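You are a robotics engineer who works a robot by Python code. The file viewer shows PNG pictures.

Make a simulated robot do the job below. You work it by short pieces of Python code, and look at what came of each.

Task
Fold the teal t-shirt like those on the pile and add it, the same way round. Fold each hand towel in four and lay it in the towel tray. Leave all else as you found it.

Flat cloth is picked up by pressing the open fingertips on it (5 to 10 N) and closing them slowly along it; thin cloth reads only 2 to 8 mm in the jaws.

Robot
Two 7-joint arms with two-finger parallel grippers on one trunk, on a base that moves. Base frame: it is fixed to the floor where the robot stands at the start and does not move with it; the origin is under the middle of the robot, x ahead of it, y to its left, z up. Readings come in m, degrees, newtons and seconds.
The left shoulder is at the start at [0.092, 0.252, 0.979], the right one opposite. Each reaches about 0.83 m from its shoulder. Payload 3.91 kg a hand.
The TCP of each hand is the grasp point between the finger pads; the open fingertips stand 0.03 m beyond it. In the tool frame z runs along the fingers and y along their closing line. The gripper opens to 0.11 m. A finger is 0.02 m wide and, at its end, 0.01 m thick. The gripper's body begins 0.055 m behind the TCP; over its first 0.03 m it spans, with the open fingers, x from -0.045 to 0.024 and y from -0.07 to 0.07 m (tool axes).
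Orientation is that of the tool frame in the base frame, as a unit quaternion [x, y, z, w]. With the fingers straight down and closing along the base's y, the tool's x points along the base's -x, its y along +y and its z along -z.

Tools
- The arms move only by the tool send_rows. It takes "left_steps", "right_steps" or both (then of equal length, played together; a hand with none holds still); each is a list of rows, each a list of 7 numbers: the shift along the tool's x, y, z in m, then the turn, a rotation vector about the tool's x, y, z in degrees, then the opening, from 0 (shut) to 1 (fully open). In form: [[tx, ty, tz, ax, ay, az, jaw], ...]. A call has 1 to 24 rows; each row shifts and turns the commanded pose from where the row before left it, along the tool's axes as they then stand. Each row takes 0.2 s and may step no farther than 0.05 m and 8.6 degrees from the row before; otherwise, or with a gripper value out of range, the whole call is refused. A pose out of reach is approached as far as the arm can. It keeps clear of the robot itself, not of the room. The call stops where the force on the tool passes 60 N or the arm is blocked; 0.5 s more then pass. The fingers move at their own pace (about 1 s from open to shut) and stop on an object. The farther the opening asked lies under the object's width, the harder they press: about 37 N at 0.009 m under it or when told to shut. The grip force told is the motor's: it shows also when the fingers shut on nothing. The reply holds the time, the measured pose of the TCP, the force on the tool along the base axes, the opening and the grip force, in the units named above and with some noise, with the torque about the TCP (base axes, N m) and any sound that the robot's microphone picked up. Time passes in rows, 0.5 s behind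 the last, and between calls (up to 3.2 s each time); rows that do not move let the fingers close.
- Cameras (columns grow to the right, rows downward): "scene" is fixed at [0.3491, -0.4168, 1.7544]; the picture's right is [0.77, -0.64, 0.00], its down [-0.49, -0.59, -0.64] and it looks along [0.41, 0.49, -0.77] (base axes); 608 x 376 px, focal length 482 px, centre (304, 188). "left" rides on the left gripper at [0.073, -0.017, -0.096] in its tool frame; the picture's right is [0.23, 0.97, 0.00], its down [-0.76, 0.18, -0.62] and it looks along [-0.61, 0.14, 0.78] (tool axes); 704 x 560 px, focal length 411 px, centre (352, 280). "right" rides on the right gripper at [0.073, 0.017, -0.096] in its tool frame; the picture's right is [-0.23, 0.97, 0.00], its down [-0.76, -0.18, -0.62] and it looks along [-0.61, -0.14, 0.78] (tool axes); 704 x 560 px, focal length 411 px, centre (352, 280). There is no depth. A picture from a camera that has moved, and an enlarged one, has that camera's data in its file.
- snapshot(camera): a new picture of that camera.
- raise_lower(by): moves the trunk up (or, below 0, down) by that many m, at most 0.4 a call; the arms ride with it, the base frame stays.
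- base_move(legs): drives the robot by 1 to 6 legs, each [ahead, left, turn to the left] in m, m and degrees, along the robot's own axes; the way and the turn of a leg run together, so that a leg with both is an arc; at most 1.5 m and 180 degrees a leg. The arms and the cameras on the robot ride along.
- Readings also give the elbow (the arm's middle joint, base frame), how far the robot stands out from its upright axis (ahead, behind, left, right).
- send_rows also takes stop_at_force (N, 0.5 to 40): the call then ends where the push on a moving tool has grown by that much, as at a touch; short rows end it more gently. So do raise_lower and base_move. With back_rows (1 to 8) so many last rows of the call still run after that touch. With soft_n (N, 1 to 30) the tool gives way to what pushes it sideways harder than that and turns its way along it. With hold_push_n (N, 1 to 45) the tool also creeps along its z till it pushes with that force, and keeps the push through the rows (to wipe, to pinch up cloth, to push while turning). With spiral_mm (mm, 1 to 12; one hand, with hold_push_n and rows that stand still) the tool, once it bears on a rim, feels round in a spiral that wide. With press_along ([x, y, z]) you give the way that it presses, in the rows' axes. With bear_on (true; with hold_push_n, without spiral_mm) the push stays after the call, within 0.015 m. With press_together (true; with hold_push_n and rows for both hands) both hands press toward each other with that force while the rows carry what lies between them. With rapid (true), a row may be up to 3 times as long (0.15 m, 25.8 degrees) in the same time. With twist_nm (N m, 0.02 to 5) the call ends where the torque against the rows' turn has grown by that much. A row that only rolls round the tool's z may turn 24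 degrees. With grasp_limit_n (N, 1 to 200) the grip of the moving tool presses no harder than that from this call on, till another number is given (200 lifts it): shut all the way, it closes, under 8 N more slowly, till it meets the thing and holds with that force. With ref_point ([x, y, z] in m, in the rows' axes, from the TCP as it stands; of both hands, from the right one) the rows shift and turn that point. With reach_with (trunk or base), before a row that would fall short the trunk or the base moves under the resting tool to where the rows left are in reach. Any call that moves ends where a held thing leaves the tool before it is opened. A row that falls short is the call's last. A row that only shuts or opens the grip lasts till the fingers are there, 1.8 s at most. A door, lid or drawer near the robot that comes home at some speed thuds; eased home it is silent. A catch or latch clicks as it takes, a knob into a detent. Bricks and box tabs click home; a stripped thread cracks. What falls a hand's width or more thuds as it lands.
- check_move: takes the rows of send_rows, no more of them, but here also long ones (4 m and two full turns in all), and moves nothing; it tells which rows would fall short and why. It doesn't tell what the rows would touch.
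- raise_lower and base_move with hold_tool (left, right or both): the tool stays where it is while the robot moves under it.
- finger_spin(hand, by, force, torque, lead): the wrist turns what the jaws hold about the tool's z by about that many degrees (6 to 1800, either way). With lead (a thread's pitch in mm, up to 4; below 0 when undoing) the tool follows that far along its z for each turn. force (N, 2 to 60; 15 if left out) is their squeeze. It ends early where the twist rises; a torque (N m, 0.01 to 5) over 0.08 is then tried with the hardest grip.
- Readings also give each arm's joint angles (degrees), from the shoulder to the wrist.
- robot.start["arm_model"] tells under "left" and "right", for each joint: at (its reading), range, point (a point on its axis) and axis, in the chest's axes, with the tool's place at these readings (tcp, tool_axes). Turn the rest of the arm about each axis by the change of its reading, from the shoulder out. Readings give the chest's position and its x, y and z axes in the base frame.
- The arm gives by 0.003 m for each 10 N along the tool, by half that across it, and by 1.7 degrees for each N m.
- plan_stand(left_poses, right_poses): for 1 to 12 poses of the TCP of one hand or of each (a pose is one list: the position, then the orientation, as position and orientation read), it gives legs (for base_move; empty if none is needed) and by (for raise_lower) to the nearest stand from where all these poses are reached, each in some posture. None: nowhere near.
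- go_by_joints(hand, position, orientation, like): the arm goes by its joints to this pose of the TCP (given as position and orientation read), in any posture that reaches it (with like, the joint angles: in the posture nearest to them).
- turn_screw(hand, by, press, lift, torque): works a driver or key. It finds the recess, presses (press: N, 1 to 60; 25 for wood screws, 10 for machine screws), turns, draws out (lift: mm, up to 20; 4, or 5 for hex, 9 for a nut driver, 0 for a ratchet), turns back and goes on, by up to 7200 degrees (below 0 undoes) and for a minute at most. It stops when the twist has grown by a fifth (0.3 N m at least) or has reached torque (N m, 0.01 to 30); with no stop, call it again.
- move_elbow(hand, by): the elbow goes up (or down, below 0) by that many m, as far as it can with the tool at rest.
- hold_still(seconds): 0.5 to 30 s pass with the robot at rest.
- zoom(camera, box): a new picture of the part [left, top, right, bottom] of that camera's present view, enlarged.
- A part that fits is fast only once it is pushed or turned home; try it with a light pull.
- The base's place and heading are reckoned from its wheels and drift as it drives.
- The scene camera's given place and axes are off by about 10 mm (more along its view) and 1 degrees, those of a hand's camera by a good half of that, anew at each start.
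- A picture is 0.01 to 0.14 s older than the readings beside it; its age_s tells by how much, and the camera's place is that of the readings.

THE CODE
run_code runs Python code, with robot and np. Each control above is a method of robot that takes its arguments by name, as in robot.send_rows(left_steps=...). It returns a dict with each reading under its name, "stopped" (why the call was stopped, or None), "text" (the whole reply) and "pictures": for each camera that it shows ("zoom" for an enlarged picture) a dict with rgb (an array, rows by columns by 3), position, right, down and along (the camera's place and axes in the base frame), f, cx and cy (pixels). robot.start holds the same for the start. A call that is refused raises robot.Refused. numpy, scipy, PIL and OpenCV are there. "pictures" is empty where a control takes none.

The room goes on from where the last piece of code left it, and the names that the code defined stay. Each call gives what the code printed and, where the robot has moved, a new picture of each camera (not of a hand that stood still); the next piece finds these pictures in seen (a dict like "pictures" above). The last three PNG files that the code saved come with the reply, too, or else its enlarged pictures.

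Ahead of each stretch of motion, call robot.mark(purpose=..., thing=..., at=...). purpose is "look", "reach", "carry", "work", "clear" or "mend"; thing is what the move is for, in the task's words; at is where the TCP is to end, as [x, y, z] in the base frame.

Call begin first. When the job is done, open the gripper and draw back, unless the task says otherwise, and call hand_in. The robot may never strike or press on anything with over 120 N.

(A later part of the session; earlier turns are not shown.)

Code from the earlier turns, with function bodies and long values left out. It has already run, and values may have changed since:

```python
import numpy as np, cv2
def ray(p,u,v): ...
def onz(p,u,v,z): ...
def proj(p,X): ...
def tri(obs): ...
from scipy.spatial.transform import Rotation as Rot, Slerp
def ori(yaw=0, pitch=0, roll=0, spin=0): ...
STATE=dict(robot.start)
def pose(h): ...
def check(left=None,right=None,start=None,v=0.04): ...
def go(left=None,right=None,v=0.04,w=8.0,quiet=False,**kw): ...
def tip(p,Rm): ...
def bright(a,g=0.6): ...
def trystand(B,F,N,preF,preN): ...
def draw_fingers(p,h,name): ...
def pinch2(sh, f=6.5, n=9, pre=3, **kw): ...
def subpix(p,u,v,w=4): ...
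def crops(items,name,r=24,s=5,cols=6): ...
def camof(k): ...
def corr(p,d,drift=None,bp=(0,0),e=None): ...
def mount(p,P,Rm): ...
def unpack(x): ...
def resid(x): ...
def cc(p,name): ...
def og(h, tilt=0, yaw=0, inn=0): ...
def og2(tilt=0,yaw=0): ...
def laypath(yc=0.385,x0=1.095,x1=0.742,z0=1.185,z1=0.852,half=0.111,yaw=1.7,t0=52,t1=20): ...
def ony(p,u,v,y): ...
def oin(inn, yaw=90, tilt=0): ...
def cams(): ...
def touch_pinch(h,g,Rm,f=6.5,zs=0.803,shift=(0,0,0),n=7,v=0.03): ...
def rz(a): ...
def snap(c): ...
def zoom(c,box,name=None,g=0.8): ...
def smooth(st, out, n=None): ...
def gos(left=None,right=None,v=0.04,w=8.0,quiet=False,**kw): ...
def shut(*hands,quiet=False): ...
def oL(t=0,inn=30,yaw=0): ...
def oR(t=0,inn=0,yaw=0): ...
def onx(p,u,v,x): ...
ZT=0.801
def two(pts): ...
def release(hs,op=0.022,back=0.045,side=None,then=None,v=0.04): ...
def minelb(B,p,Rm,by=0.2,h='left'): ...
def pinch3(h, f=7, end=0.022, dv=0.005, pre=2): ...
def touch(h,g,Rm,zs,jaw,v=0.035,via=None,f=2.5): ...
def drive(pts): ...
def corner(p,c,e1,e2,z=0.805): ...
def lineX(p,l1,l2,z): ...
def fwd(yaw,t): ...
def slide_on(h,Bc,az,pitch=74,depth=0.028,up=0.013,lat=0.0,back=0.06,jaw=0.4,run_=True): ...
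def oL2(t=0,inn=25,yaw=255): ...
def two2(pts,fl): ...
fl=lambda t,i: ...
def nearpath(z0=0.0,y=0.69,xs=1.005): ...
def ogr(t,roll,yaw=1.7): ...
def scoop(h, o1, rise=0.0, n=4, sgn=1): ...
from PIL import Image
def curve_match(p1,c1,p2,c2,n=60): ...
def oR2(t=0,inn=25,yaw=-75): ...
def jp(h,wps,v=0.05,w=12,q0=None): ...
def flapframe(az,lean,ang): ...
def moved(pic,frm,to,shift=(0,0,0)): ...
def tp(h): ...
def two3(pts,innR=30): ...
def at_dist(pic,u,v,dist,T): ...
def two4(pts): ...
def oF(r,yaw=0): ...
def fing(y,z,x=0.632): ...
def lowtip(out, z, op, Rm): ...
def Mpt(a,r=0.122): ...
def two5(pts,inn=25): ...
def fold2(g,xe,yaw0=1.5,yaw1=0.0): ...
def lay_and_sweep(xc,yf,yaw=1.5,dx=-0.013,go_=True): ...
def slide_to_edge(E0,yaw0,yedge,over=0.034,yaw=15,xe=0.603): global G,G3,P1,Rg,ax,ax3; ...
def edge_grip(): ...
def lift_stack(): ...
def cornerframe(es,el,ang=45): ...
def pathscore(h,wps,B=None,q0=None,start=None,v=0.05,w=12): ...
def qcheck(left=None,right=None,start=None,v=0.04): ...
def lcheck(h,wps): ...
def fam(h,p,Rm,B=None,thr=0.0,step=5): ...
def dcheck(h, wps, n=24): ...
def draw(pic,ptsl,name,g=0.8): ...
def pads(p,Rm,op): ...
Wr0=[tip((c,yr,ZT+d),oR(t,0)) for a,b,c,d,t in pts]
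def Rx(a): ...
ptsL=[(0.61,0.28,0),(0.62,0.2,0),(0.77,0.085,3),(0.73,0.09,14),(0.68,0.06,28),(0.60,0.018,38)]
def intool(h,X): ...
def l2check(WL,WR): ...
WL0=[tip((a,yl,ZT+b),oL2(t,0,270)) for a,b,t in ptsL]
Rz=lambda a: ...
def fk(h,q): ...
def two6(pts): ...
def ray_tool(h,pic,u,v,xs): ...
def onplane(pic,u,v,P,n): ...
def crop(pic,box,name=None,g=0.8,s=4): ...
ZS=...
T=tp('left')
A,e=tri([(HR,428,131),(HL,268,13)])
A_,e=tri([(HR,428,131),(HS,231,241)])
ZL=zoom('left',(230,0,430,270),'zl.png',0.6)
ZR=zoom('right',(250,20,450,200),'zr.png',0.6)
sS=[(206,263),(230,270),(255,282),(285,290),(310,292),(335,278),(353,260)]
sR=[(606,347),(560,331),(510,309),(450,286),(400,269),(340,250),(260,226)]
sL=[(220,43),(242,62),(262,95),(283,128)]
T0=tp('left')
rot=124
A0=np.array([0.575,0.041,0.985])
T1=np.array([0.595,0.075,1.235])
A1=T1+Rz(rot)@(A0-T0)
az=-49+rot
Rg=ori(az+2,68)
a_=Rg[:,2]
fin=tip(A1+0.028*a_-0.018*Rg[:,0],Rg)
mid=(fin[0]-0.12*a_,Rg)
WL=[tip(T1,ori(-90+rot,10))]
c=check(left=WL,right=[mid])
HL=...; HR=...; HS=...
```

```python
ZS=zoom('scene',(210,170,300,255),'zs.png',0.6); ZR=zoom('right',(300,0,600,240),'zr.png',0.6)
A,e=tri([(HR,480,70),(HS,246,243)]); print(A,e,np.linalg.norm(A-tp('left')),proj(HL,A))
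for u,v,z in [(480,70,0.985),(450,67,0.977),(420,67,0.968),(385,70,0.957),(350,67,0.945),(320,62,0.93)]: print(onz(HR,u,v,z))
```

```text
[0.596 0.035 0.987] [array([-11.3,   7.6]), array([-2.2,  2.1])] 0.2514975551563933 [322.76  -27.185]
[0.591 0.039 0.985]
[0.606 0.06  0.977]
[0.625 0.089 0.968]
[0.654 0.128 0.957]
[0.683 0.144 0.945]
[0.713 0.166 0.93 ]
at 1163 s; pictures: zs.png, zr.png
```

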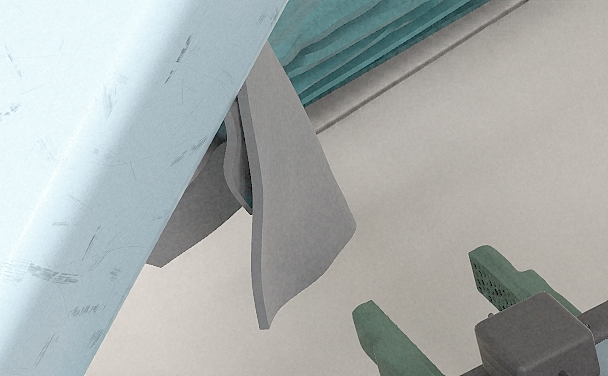

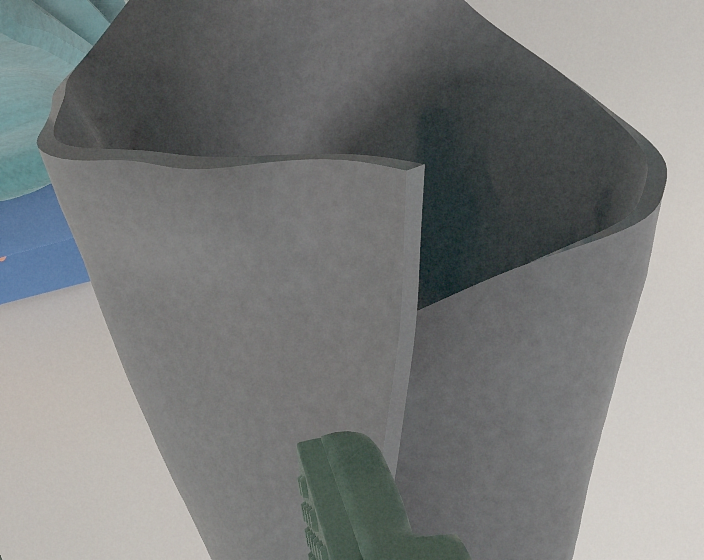

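```python
sR=[(415,167),(380,161),(320,157),(260,160),(190,162),(120,156),(60,155),(42,143)]
sS=[(264,328),(275,315),(290,298),(310,285),(328,268),(342,248),(355,230)]
curve_match(ZR,sR,ZS,sS,200)
for az in (35,45,55):
  for dx in (0,0.05):
    Rg=ori(az,68); A_=np.array([0.594+dx,0.025,0.985]); fin=tip(A_+0.028*Rg[:,2]-0.018*Rg[:,0],Rg); mid=(fin[0]-0.06*Rg[:,2],Rg)
    print(az,dx,qcheck(right=[mid,fin])[:120])
```

```text
(415, 167) [0.596 0.033 0.987] 33.4 (264, 328)
(380, 161) [0.6   0.036 0.983] 12.3 (264, 328)
(320, 157) [0.611 0.042 0.978] 0.4 (275, 316)
(260, 160) [0.624 0.048 0.974] 0.4 (292, 297)
(190, 162) [0.64  0.051 0.97 ] 0.3 (318, 278)
(120, 156) [0.659 0.061 0.962] 0.0 (339, 253)
(60, 155) [0.676 0.071 0.955] 6.4 (355, 230)
(42, 143) [0.679 0.073 0.951] 15.4 (355, 230)
35 0 right hand would fall short: row 4, 5, 6, 8 (row 4: joint 3, 5 at its end (1 is at the shoulder); short by 0.007 m and 3
35 0.05 right hand would fall short: row 4, 5, 6 (row 4: joint 3, 5 at its end (1 is at the shoulder); short by 0.003 m and 2.0 
45 0 right hand would fall short: row 4, 5, 7 (row 4: joint 3, 5 at its end (1 is at the shoulder); short by 0.005 m and 2.0 
45 0.05 right hand would fall short: row 5 (row 5: joint 3, 5 at its end (1 is at the shoulder); short by 0.013 m and 6.0 degree
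55 0 right hand would fall short: row 5 (row 5: the arm would meet the robot's body; short by 0.03 m and 0.0 degrees; another
55 0.05 every row is in reach
at 1163 s; pictures: scene
```

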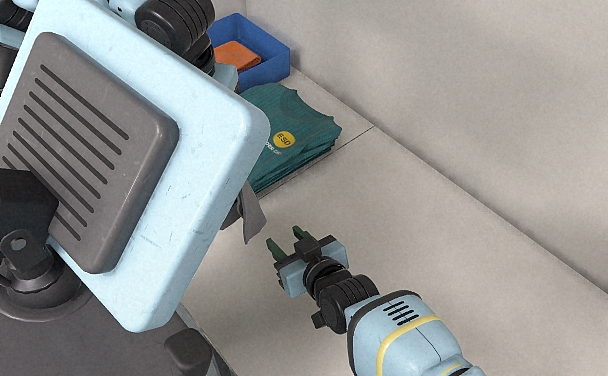

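```python
WL=[tip((0.598,0.07,1.235),ori(79,10))]
c=check(left=WL)
if 'every row' in c['text']:
    r=gos(left=WL,v=0.025,w=3); robot.hold_still(seconds=3)
    HR=snap('right'); HL=snap('left'); HS=snap('scene')
    ZS=zoom('scene',(210,170,300,255),'zs.png',0.6); ZR=zoom('right',(250,0,550,240),'zr.png',0.6)
```

```text
every row is in reach
t=1167.5 stopped=None base=[0.1982, -0.0543, -0.6]
 left: p=[0.5962, 0.0649, 1.2652] q=[-0.632, 0.77, 0.057, 0.069] F=[-0.3, -0.7, -0.2] open=0.0029 grip=36.3 j=[163.8, 25.2, -105.6, 98.8, 130.5, -101.1, 146.8] elb=[0.459, 0.3089, 1.417]
 right: p=[0.6274, -0.0768, 1.0472] q=[-0.516, 0.649, 0.35, 0.436] F=[-1.0, 0.0, 0.3] open=0.0436 grip=0.1 j=[133.7, 40.7, -126.5, 124.9, 100.2, 5.2, -8.5] elb=[0.503, -0.51, 1.258]
at 1171 s; pictures: scene, left, zs.png, zr.png
```

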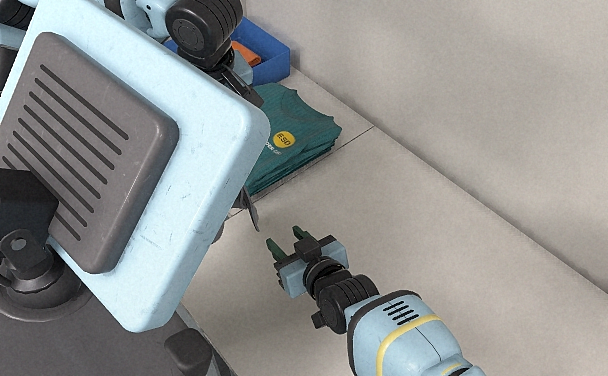

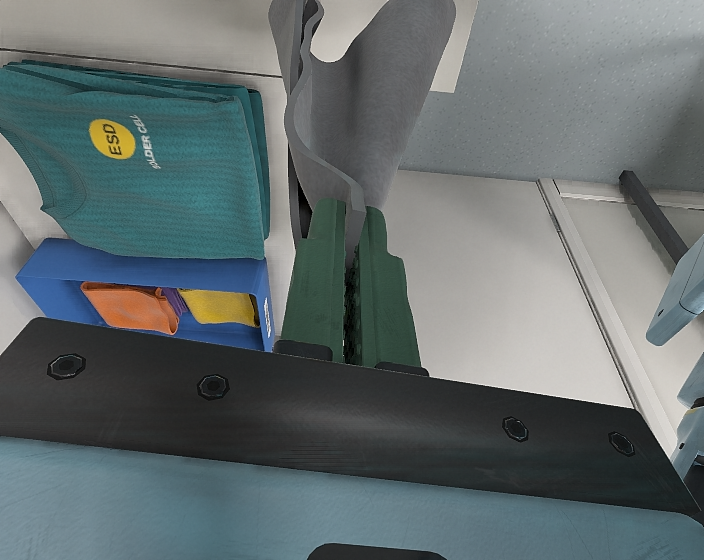

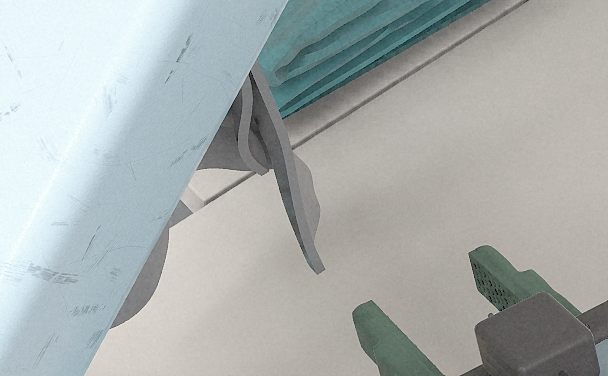

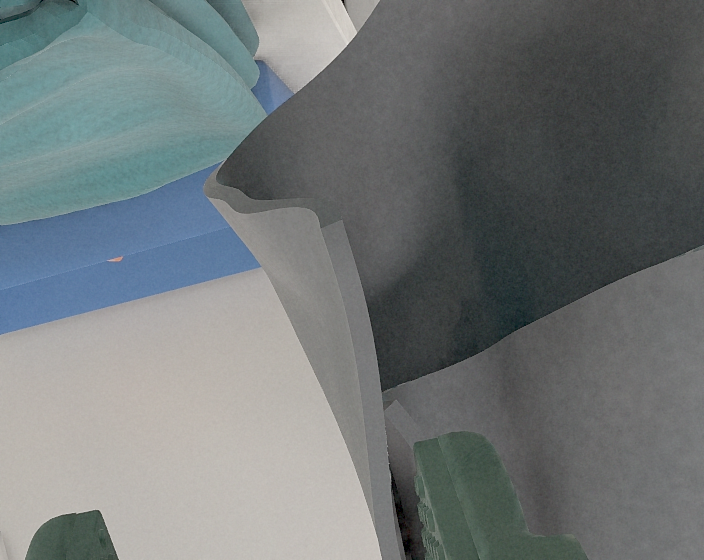

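```python
A,e=tri([(ZR,333,224),(ZS,320,272)]); print(A,e,intool('right',A))
D,e=tri([(ZR,395,402),(ZS,266,172)]); print(D,e,intool('right',D))
o,d=ray(ZR,333,224); A=o+d*((A[1]-0.012)-o[1])/d[1]; print(A,intool('right',A))
ZRa=ZR
Rg=ori(74,68); a_=Rg[:,2]
fin=tip(A+0.028*a_-0.018*Rg[:,0]-0.002*Rg[:,1],Rg); mid=(fin[0]-0.052*a_,Rg)
c=check(right=[mid,fin])
if 'every row' in c['text']:
    r=go(right=[(*mid,0.36)],v=0.015,w=4); ZR=zoom('right',(250,60,500,330),'zr.png',0.6)
```

```text
[0.636 0.044 0.985] [array([-4. ,  2.3]), array([-1.9,  1.2])] [0.013 0.018 0.104]
[0.634 0.076 1.027] [array([-1.2,  0.6]), array([-0.7,  0.4])] [-0.038  0.027  0.117]
[0.633 0.032 0.986] [0.016 0.019 0.092]
every row is in reach
t=1172.2 stopped=None base=[0.1982, -0.0543, -0.6]
 left: p=[0.5964, 0.0649, 1.2651] q=[-0.633, 0.769, 0.057, 0.069] F=[-0.3, -0.4, -0.3] open=0.0029 grip=37.6 j=[163.8, 25.3, -105.5, 98.7, 130.6, -101.1, 146.8] elb=[0.459, 0.3089, 1.417]
 right: p=[0.6237, -0.0104, 1.0236] q=[-0.499, 0.663, 0.336, 0.445] F=[-1.0, 0.2, 0.4] open=0.0407 grip=0.1 j=[140.9, 18.3, -138.0, 122.7, 130.0, 26.3, -24.7] elb=[0.542, -0.3972, 1.3109]
at 1172 s; pictures: scene, right, zr.png
```

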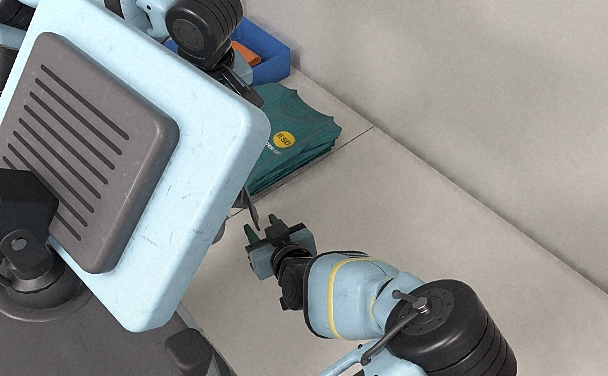

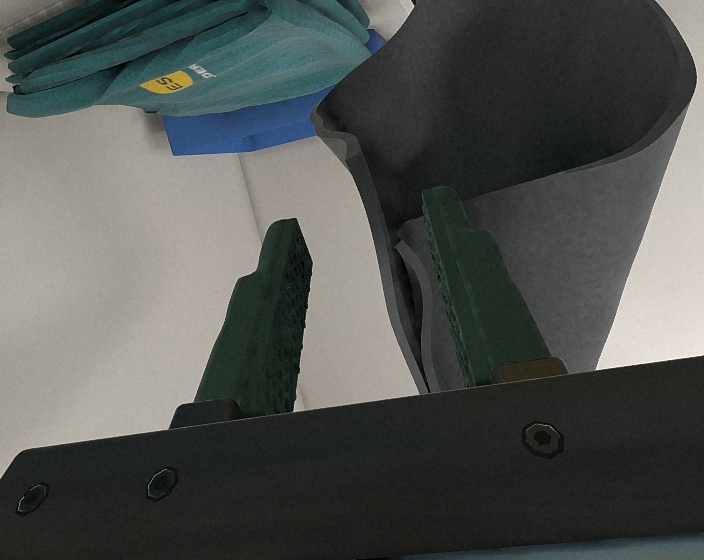

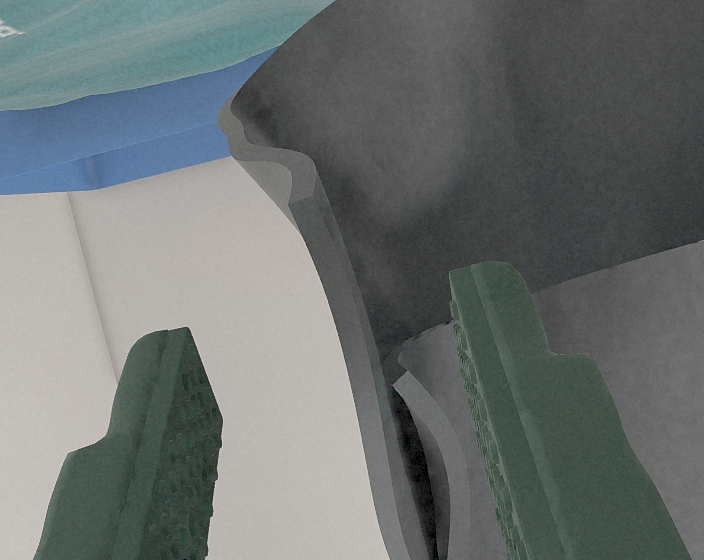

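```python
A,e=tri([(ZR,301,200),(ZRa,333,224)]); print(A,e,intool('right',A))
D,e=tri([(ZR,401,378),(ZRa,392,403)]); print('D',D,e,intool('right',D))
Bn,e=tri([(ZR,237,147),(ZRa,243,206)]); print('bend',Bn,e,intool('right',Bn))
la=[(333,224),(350,290),(365,360),(374,430),(380,520)]; lb=[(301,200),(325,260),(350,330),(370,400),(390,490)]
curve_match(ZR,lb,ZRa,la,200)
```

```text
[0.629 0.013 0.988] [array([3.8, 4.2]), array([-3. , -3.6])] [0.024 0.001 0.006]
D [0.631 0.05  1.026] [array([2.2, 1.3]), array([-1.9, -1.1])] [-0.025  0.01   0.025]
bend [0.659 0.057 0.973] [array([1.3, 1.8]), array([-1.1, -1.6])] [ 0.018 -0.015  0.058]
(301, 200) [0.629 0.013 0.988] 10.4 (333, 224)
(325, 260) [0.628 0.014 0.997] 0.6 (344, 268)
(350, 330) [0.629 0.022 1.01 ] 0.6 (360, 336)
(370, 400) [0.631 0.029 1.024] 0.1 (371, 404)
(390, 490) [0.637 0.046 1.048] 0.0 (379, 502)
at 1172 s; pictures: none, as the robot has not moved
```

```python
robot.hold_still(seconds=1.0)
ZS=zoom('scene',(222,185,302,255),'zs.png',0.6); ZR=zoom('right',(250,60,500,330),'zr.png',0.6)
p,Rm=pose('right'); T=tp('right'); op=STATE['right_opening']
print([proj(ZS,T+s*op/2*Rm[:,1]-0.01*Rm[:,0]) for s in (-1,1)],[proj(ZS,T+s*op/2*Rm[:,1]+0.01*Rm[:,0]) for s in (-1,1)])
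```

```text
[array([364.774, 222.358]), array([254.06 , 260.077])] [array([374.297, 269.264]), array([264.901, 307.145])]
at 1173 s; pictures: scene, zs.png, zr.png
```

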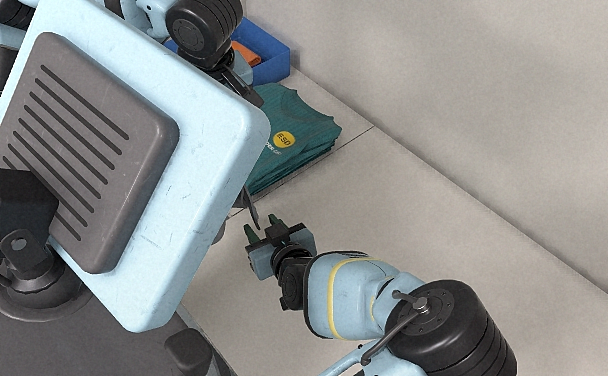

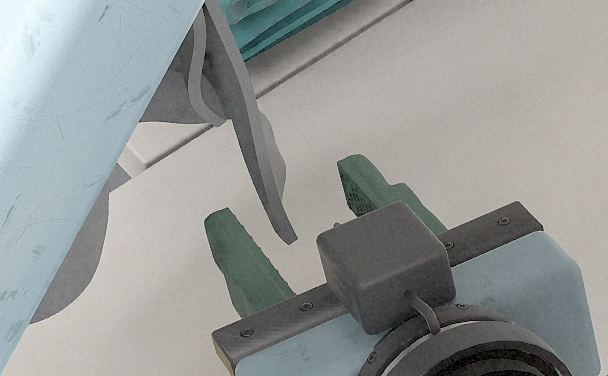

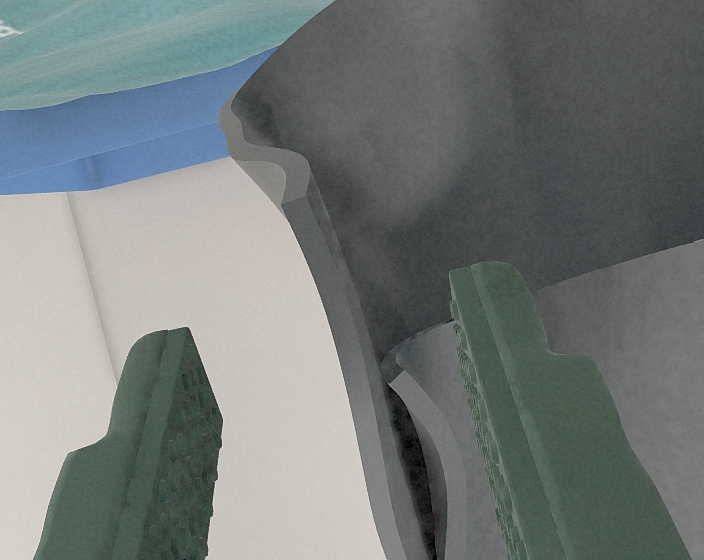

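```python
A,e=tri([(ZR,293,201),(ZS,293+27,243+56)]); print(A,e,intool('right',A))
D,e=tri([(ZR,397,378),(ZS,222+27,124+56)]); print('D',D,e,intool('right',D))
sS=[(u+27,v+56) for u,v in [(293,243),(280,215),(268,190),(258,160),(248,125),(235,85),(215,30)]]
curve_match(ZR,[(293,201),(318,260),(343,330),(365,400),(385,490)],ZS,sS,200)
```

```text
[0.633 0.018 0.987] [array([-0.6,  0.2]), array([-0.3,  0.1])] [ 0.023 -0.001  0.012]
D [0.631 0.052 1.025] [array([ 5.1, -1.8]), array([ 3. , -1.1])] [-0.025  0.01   0.027]
(293, 201) [0.634 0.02  0.987] 0.0 (318, 295)
(318, 260) [0.632 0.021 0.997] 0.1 (311, 279)
(343, 330) [0.628 0.016 1.009] 0.1 (309, 276)
(365, 400) [0.624 0.007 1.019] 0.0 (312, 282)
(385, 490) [ 0.619 -0.006  1.029] 3.8 (320, 299)
at 1173 s; pictures: none, as the robot has not moved
```

```python
p,Rm=pose('right')
W=[(p+0.038*Rm[:,2]+0.004*Rm[:,0],Rm,0.33)]
c=check(right=W)
if 'every row' in c['text']:
    r=go(right=W,v=0.012,quiet=True)
    ZR=zoom('right',(270,140,470,350),'zr.png',0.6); print(proj(ZR,A))
    r=shut('right')
    ZRb=zoom('right',(270,140,470,350),'zrb.png',0.6)
```

```text
every row is in reach
[295.439 229.453]
t=1175.6 stopped=None base=[0.1982, -0.0542, -0.6]
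 left: p=[0.5966, 0.0652, 1.2648] q=[-0.633, 0.769, 0.057, 0.069] F=[-0.3, -0.5, -0.2] open=0.0029 grip=37.3 j=[163.8, 25.3, -105.5, 98.7, 130.6, -101.1, 146.8] elb=[0.459, 0.3089, 1.417]
 right: p=[0.6332, 0.0228, 1.0057] q=[-0.498, 0.664, 0.336, 0.446] F=[-1.0, 0.0, 0.4] open=0.0033 grip=37.1 j=[137.4, 12.2, -136.8, 117.1, 132.4, 27.6, -25.0] elb=[0.5569, -0.362, 1.2962]
at 1176 s; pictures: scene, right, zr.png, zrb.png
```

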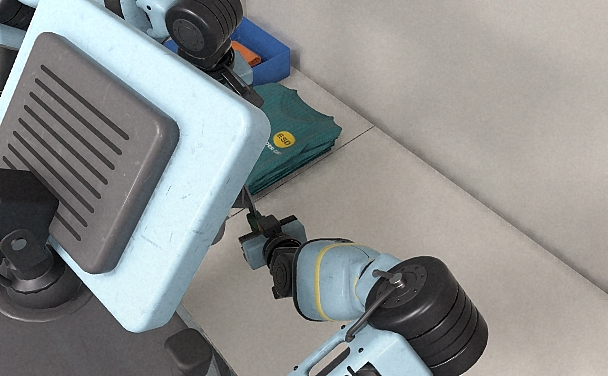

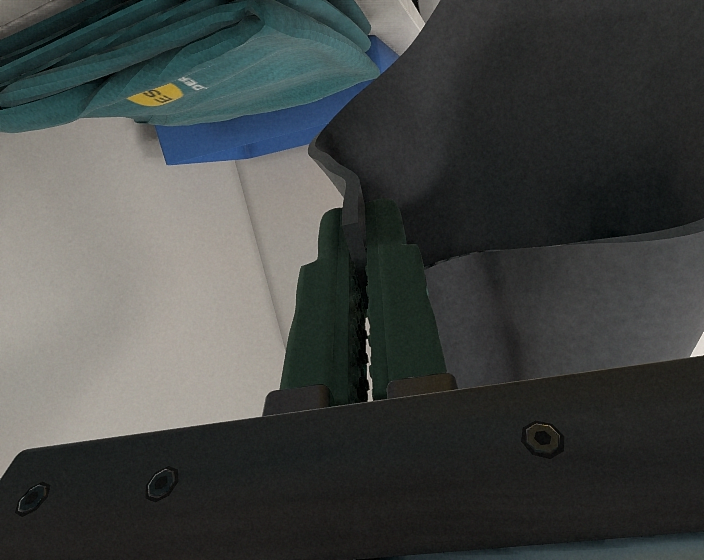

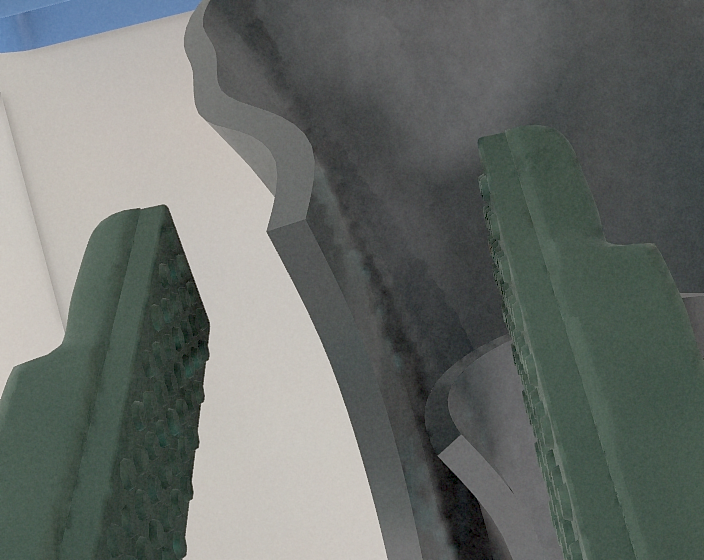

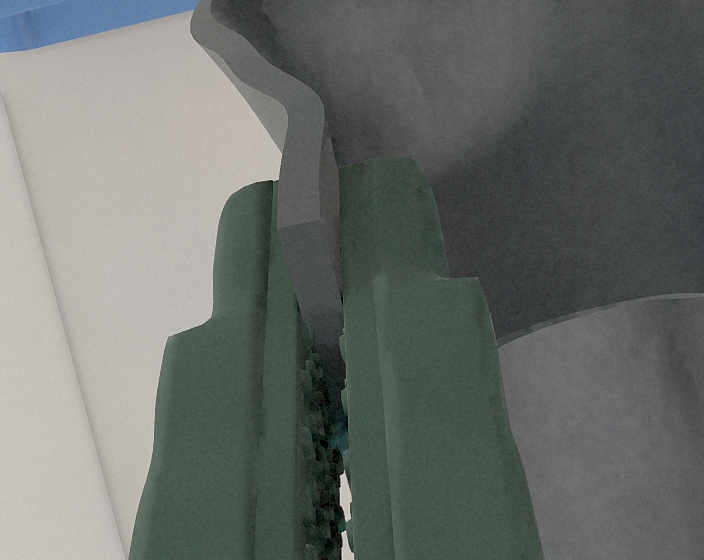

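```python
yl,yr=0.150,-0.147
WL=[tip((0.60,0.10,1.205),ori(15,6)),tip((0.605,0.125,1.15),ori(-48,2)),tip((0.61,yl,1.08),oL2(0,0,270))]
WR=[tip((0.632,-0.01,1.02),ori(80,48)),tip((0.62,-0.085,1.055),ori(86,23)),tip((0.61,yr,1.08),oR(0))]
WL0=[tip((a,yl,ZT+b),oL2(t,0,270)) for a,b,t in ptsL]; Wr0=[tip((a,yr,ZT+b),oR(t)) for a,b,t in ptsL]
robot.mark(purpose='work',thing='grey hand towel',at=[0.61,yl,1.11])
print(l2check(WL+WL0[1:],WR+Wr0[1:]))
c=check(left=WL,right=WR)
if 'every row' in c['text']: r=gos(left=WL,right=WR,v=0.03,w=6.5)
```

```text
every row is in reach
every row is in reach
t=1185.1 stopped=None base=[0.1982, -0.0542, -0.6]
 left: p=[0.6095, 0.1492, 1.1096] q=[0.706, 0.708, -0.002, 0.003] F=[-0.1, -0.7, 0.1] open=0.0029 grip=37.4 j=[129.3, 49.8, -86.9, 119.0, 107.2, -98.0, -18.4] elb=[0.4849, 0.4279, 1.2459]
 right: p=[0.6092, -0.1468, 1.1097] q=[-0.706, 0.708, 0.0, 0.002] F=[-0.1, 0.1, 0.1] open=0.0033 grip=37.2 j=[150.7, 25.7, -112.0, 111.1, 121.0, -75.7, -15.7] elb=[0.5009, -0.4301, 1.3601]
at 1185 s; pictures: scene, right, left
```

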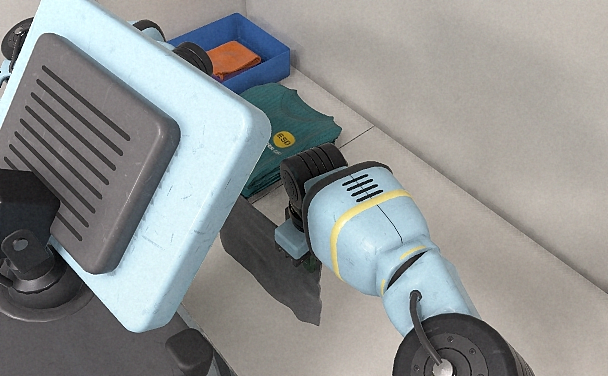

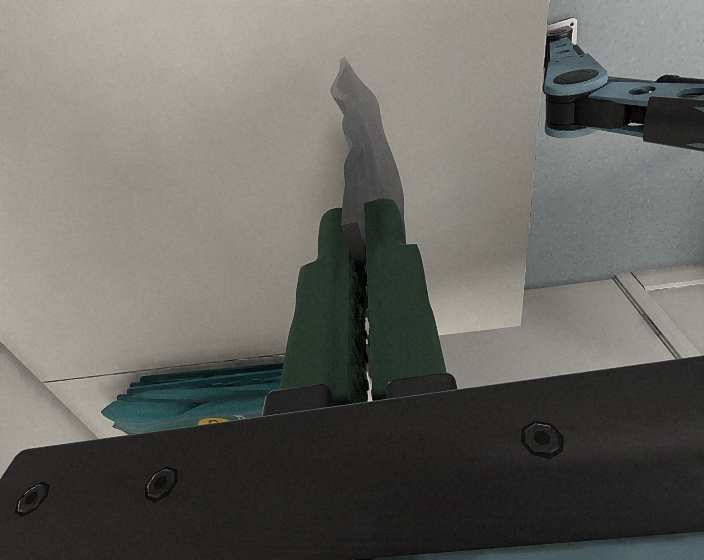

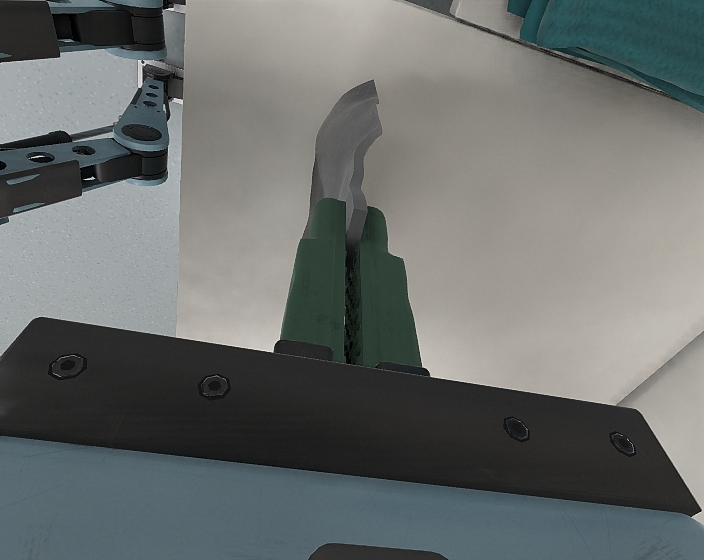

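```python
yl,yr=0.153,-0.150
out_=[(0.60,0.236,0.60,0.236,0),(0.625,0.208,0.625,0.208,0),(0.668,0.17,0.668,0.17,0),(0.778,0.085,0.778,0.085,3)]
WL,WR=two6(out_)
robot.mark(purpose='work',thing='grey hand towel',at=[0.778,yl,ZT+0.115])
c=check(left=WL,right=WR)
if 'every row' in c['text']: r=gos(left=WL,right=WR,v=0.022)
```

```text
every row is in reach
t=1190.0 stopped=None base=[0.1982, -0.0542, -0.6]
 left: p=[0.7767, 0.1541, 0.915] q=[0.707, 0.707, 0.017, 0.015] F=[-0.3, -1.5, 0.3] open=0.0029 grip=37.1 j=[109.5, 35.2, -97.9, 82.8, 86.6, -78.6, -41.1] elb=[0.545, 0.3599, 1.1582]
 right: p=[0.777, -0.1506, 0.9169] q=[-0.706, 0.708, -0.018, 0.015] F=[-0.4, 1.3, 0.1] open=0.0033 grip=37.4 j=[123.4, 12.8, -121.8, 74.1, 107.3, -64.2, -35.4] elb=[0.5761, -0.361, 1.2241]
at 1190 s; pictures: scene, right, left
```

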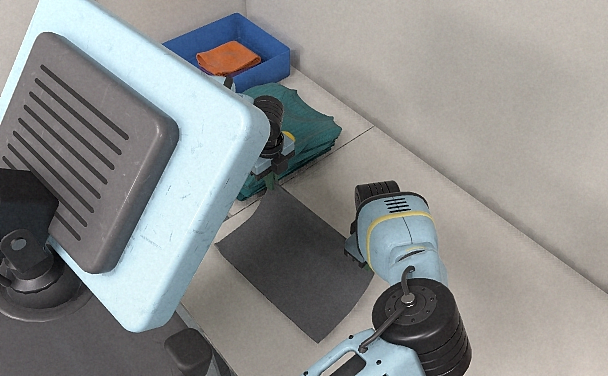

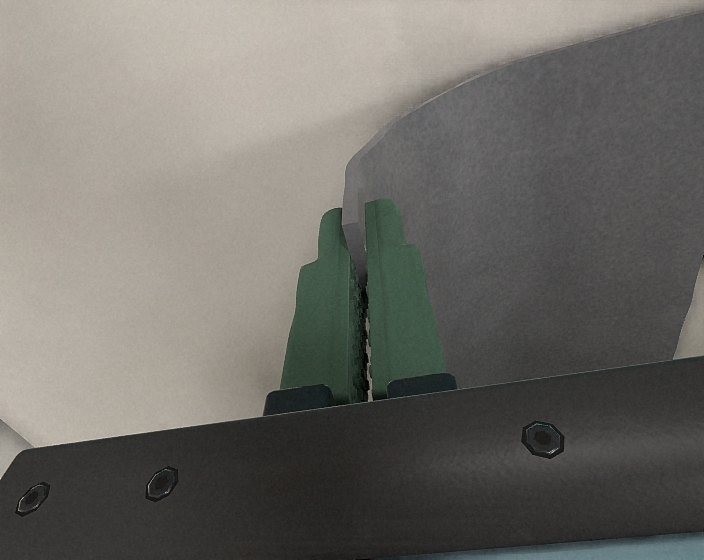

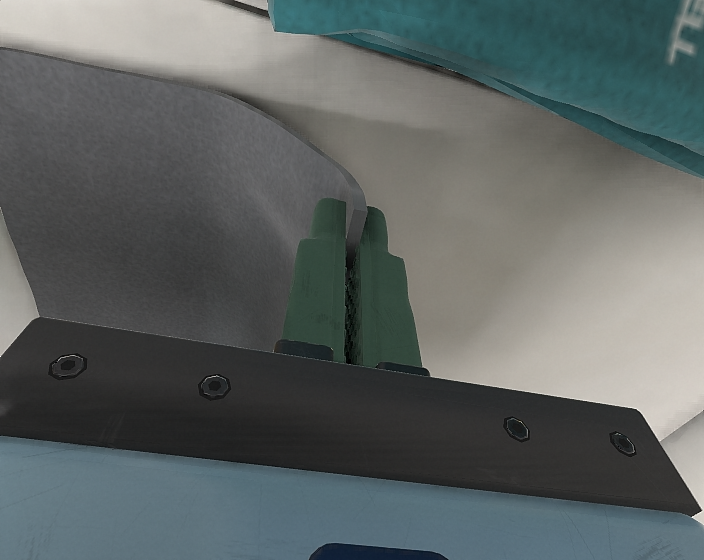

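```python
yl,yr=0.152,-0.149
WL,WR=two6([(0.738,0.09,0.738,0.09,14),(0.688,0.06,0.688,0.06,28)])
robot.mark(purpose='work',thing='grey hand towel',at=[0.62,yl,ZT+0.04])
c=check(left=WL,right=WR)
if 'every row' in c['text']: r=gos(left=WL,right=WR,v=0.018,w=5)
```

```text
every row is in reach
t=1192.7 stopped=None base=[0.1982, -0.0543, -0.6]
 left: p=[0.6741, 0.1518, 0.8867] q=[0.688, 0.684, 0.172, 0.171] F=[0.2, -1.1, 0.3] open=0.0029 grip=37.0 j=[104.1, 50.8, -104.1, 124.0, 44.8, -71.5, -5.5] elb=[0.4872, 0.4329, 1.136]
 right: p=[0.6733, -0.15, 0.8865] q=[0.687, -0.685, 0.171, -0.173] F=[-0.5, 0.6, 0.5] open=0.0031 grip=37.1 j=[125.2, 20.0, -127.3, 116.2, 53.9, -60.9, 20.0] elb=[0.5651, -0.4039, 1.2299]
at 1193 s; pictures: scene, right, left
```

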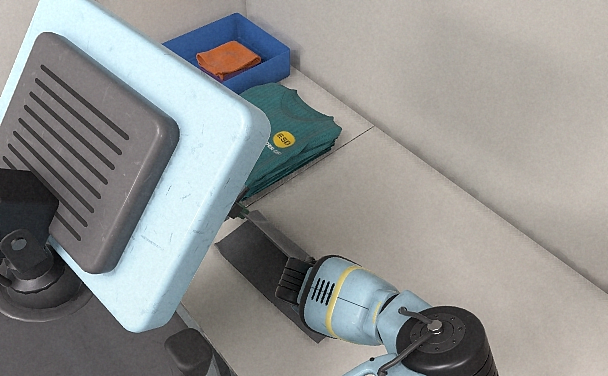

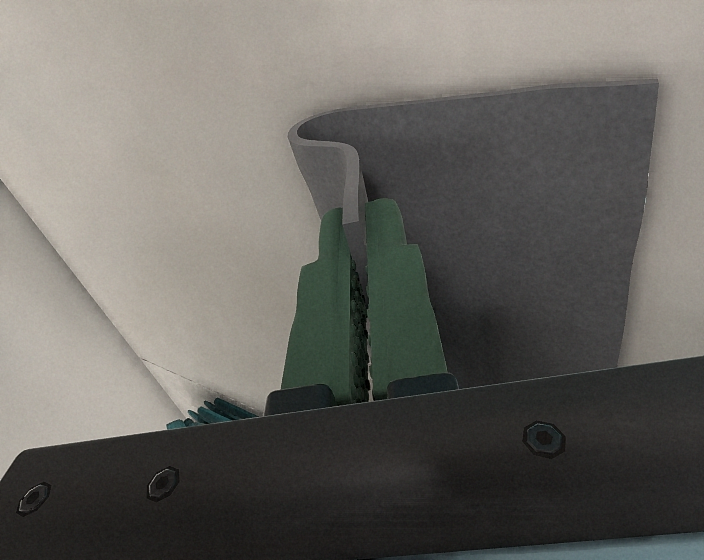

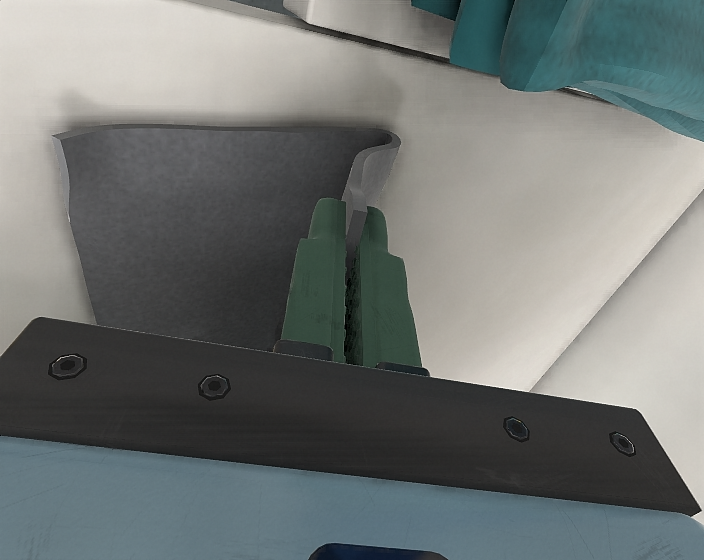

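```python
C=cams(); HL=C['left']; HR=C['right']
print(onz(HL,55,136,ZT+0.012),onz(HL,68,215,ZT+0.005),onz(HL,97,323,ZT+0.004),onz(HL,150,127,ZT+0.004),onz(HL,330,130,ZT+0.004))
print(onz(HR,657,81,ZT+0.004),onz(HR,645,210,ZT+0.004),onz(HR,618,366,ZT+0.004),onz(HR,400,102,ZT+0.004))
print(ray_tool('left',HL,359,209,(0.016,0.019,0.022,0.025)),ray_tool('right',HR,350,222,(0.016,0.019,0.022)))
ZL=zoom('left',(20,100,200,260),'zl.png',0.6)
```

```text
[0.601 0.163 0.813] [0.599 0.129 0.806] [0.601 0.069 0.805] [0.63  0.164 0.805] [0.705 0.167 0.805]
[ 0.61  -0.174  0.805] [ 0.605 -0.13   0.805] [ 0.601 -0.043  0.805] [ 0.694 -0.174  0.805]
[array([ 0.016,  0.001, -0.015]), array([ 0.019,  0.   , -0.021]), array([ 0.022, -0.001, -0.027]), array([ 0.025, -0.002, -0.033])] [array([ 0.016, -0.001, -0.02 ]), array([ 0.019, -0.001, -0.025]), array([ 0.022,  0.   , -0.03 ])]
at 1193 s; pictures: zl.png
```

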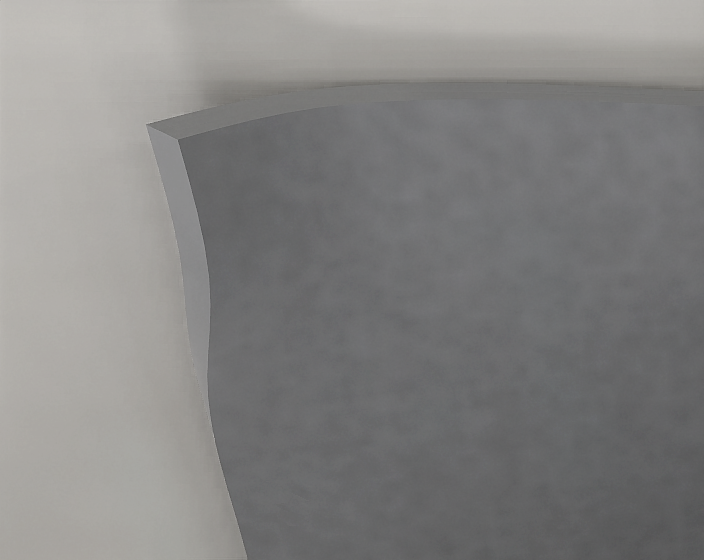

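```python
yl,yr=0.145,-0.155
WL,WR=two6([(0.626,0.019,0.634,0.018,38)])
c=check(left=WL,right=WR)
if 'every row' in c['text']:
    r=gos(left=WL,right=WR,v=0.013,w=4)
    ZL=zoom('left',(150,100,550,380),'zl.png',0.6); ZR=zoom('right',(150,80,550,380),'zr.png',0.6)
    thenL=[tip((0.615,0.05,0.905),Rot.from_euler('y',-16,degrees=True).as_matrix()@ori(305))+(0.35,),tip((0.668,-0.135,0.895),ori(0))+(0.05/0.11,)]
    thenR=[tip((0.60,-0.25,0.91),oR(16))+(0.35,),tip((0.65,-0.40,1.0),ori(70,10))+(0.45,)]
    if not r['stopped']:
        robot.mark(purpose='clear',thing='grey hand towel',at=[0.668,-0.135,0.925])
        r=release(['left','right'],op=0.026,back=0.042,side={'left':[-0.015,0,-0.005],'right':[-0.015,0,-0.005]},then={'left':thenL,'right':thenR})
```

```text
every row is in reach
t=1195.3 stopped=None base=[0.1982, -0.0543, -0.6]
 left: p=[0.6073, 0.1442, 0.8445] q=[0.667, 0.67, 0.23, 0.231] F=[0.2, -0.6, 0.3] open=0.0029 grip=37.3 j=[93.7, 51.4, -111.2, 134.7, 16.2, -78.6, 10.9] elb=[0.472, 0.4361, 1.093]
 right: p=[0.6159, -0.1554, 0.8428] q=[0.669, -0.668, 0.231, -0.231] F=[-0.4, 0.4, 0.4] open=0.0031 grip=37.0 j=[111.2, 21.4, -127.1, 125.7, 28.7, -79.0, 33.4] elb=[0.5661, -0.4111, 1.152]
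every row is in reach
t=1201.2 stopped=None base=[0.1982, -0.0543, -0.6]
 left: p=[0.6679, -0.135, 0.9243] q=[-0.002, 1.0, 0.0, 0.0] F=[-0.3, -0.6, 0.3] open=0.0488 grip=0.0 j=[94.2, -1.1, -77.4, 78.9, 69.3, -98.5, 77.3] elb=[0.5719, 0.157, 1.0791]
 right: p=[0.6473, -0.4051, 1.0299] q=[-0.571, 0.816, 0.048, 0.074] F=[-0.5, -0.1, 0.4] open=0.0499 grip=0.1 j=[143.2, 68.2, -120.1, 112.0, 104.7, -75.9, -31.1] elb=[0.3802, -0.6091, 1.24]
at 1201 s; pictures: scene, right, left, zl.png, zr.png
```

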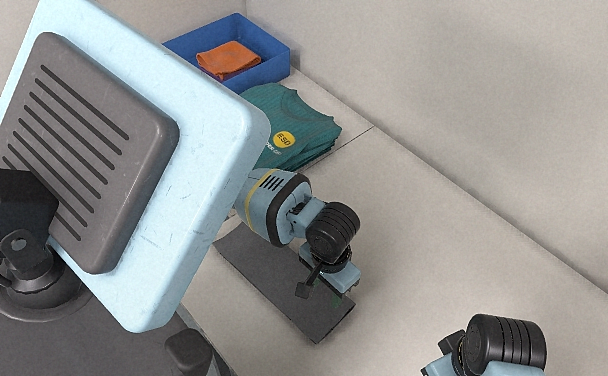

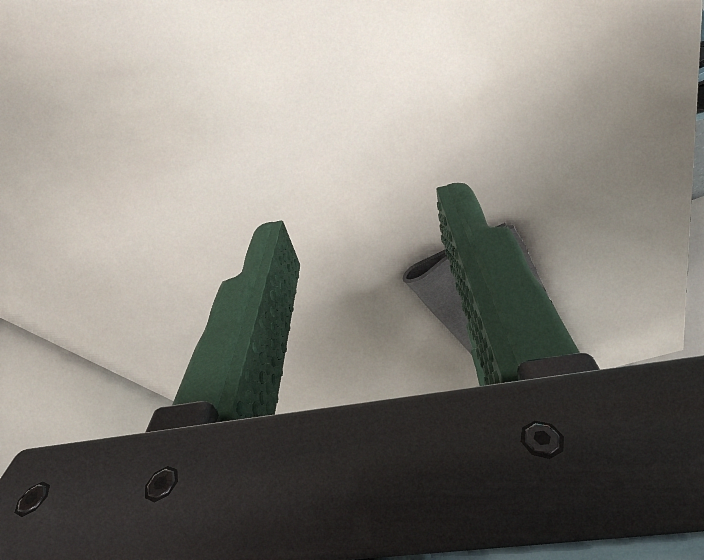

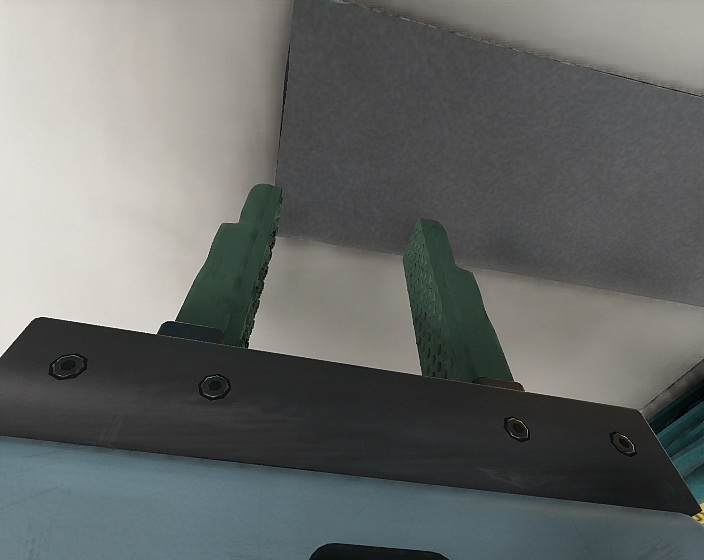

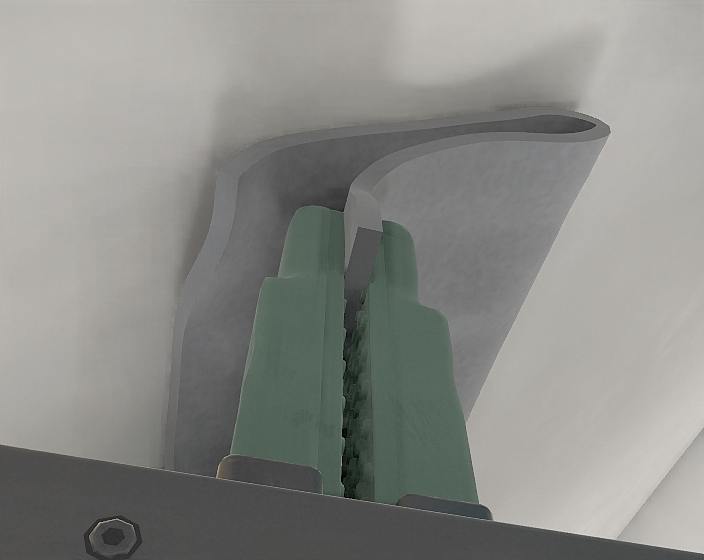

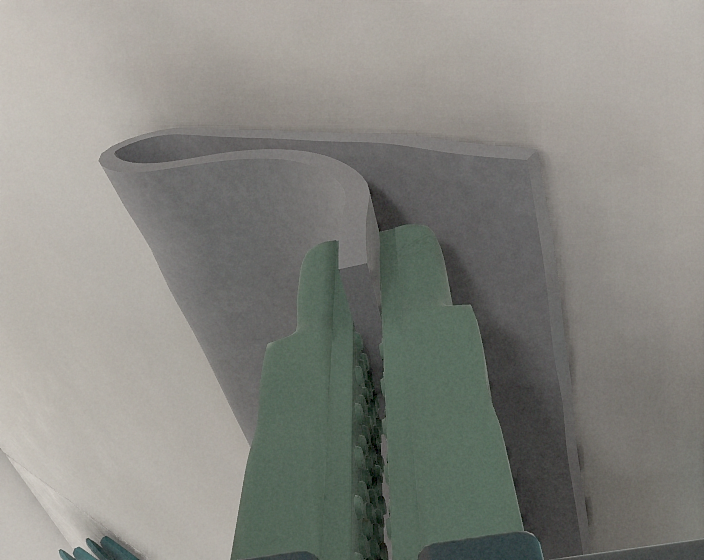

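```python
C=cams(); HL=C['left']; HR=C['right']; HS=C['scene']
for nm,(u,v),z in [('near',(295,0),0.008),('fold corner',(275,236),0.01),('near mid',(700,97),0.006),('fold mid',(700,305),0.01),('end',(281,120),0.006)]:
    print(nm,onz(HL,u,v,ZT+z))
print(onz(HR,403,277,ZT+0.01),onz(HR,513,225,ZT+0.006))
ZS=zoom('scene',(200,200,370,350),'zs.png',0.6)
```

```text
near [ 0.611 -0.172  0.809]
fold corner [ 0.734 -0.166  0.811]
near mid [0.604 0.034 0.807]
fold mid [0.721 0.134 0.811]
end [ 0.665 -0.172  0.807]
[ 0.732 -0.171  0.811] [ 0.61  -0.172  0.807]
at 1201 s; pictures: zs.png
```

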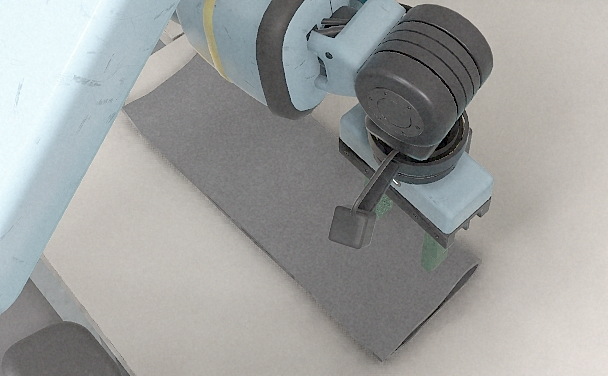

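```python
g=np.array([0.670,-0.136]); yaw=2.0
robot.mark(purpose='reach',thing='grey hand towel',at=[0.670,-0.136,ZT+0.037])
print(qcheck(left=[tip((*g,ZT+0.007),ori(yaw))]+fold2(g,0.661,yaw,yaw)))
touch('left',g,ori(yaw),ZT+0.007,0.05/0.11)
r=pinch3('left',f=6,end=0.024)
```

```text
every row is in reach
touch (array([ 0.67 , -0.136,  0.807]), np.float64(0.8072415618558659)) True
t=1207.1 stopped=None base=[0.1982, -0.0543, -0.6]
 left: p=[0.6698, -0.1351, 0.836] q=[-0.02, 1.0, 0.001, 0.002] F=[-0.4, 0.6, 5.4] open=0.0095 grip=35.3 j=[86.5, -2.1, -81.5, 72.5, 62.2, -90.7, 75.4] elb=[0.555, 0.1508, 1.0361]
 right: p=[0.6469, -0.4047, 1.0298] q=[-0.571, 0.816, 0.048, 0.074] F=[-0.4, 0.1, 0.3] open=0.0499 grip=0.2 j=[143.2, 68.2, -120.1, 112.0, 104.7, -75.9, -31.1] elb=[0.381, -0.6091, 1.2402]
at 1207 s; pictures: scene, left
```

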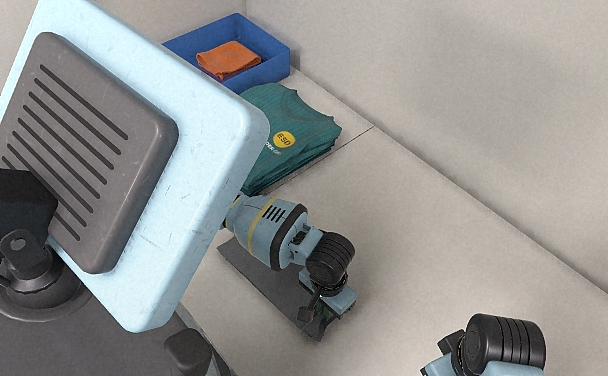

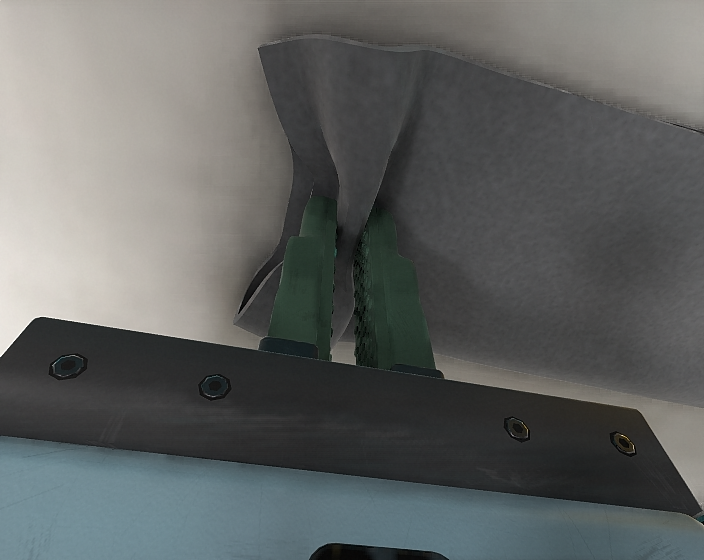

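```python
robot.mark(purpose='work',thing='grey hand towel',at=[0.661,0.095,ZT+0.07])
W=fold2(g,0.661,yaw,yaw)
c=check(left=W)
if 'every row' in c['text']: r=gos(left=W,v=0.02,w=5)
ZS=zoom('scene',(205,200,320,305),'zs.png',0.6)
```

```text
every row is in reach
t=1213.1 stopped=None base=[0.1982, -0.0543, -0.6]
 left: p=[0.6619, 0.0932, 0.8685] q=[-0.014, 0.961, -0.276, 0.006] F=[-0.1, -0.6, 0.3] open=0.009 grip=34.2 j=[69.0, 46.9, -59.4, 106.9, 81.7, -68.8, 50.4] elb=[0.4471, 0.4191, 1.0197]
 right: p=[0.6472, -0.4049, 1.0297] q=[-0.571, 0.816, 0.048, 0.074] F=[-0.3, -0.1, 0.3] open=0.0499 grip=0.1 j=[143.0, 68.1, -120.2, 112.0, 104.6, -75.8, -31.1] elb=[0.3799, -0.609, 1.241]
at 1213 s; pictures: scene, left, zs.png
```

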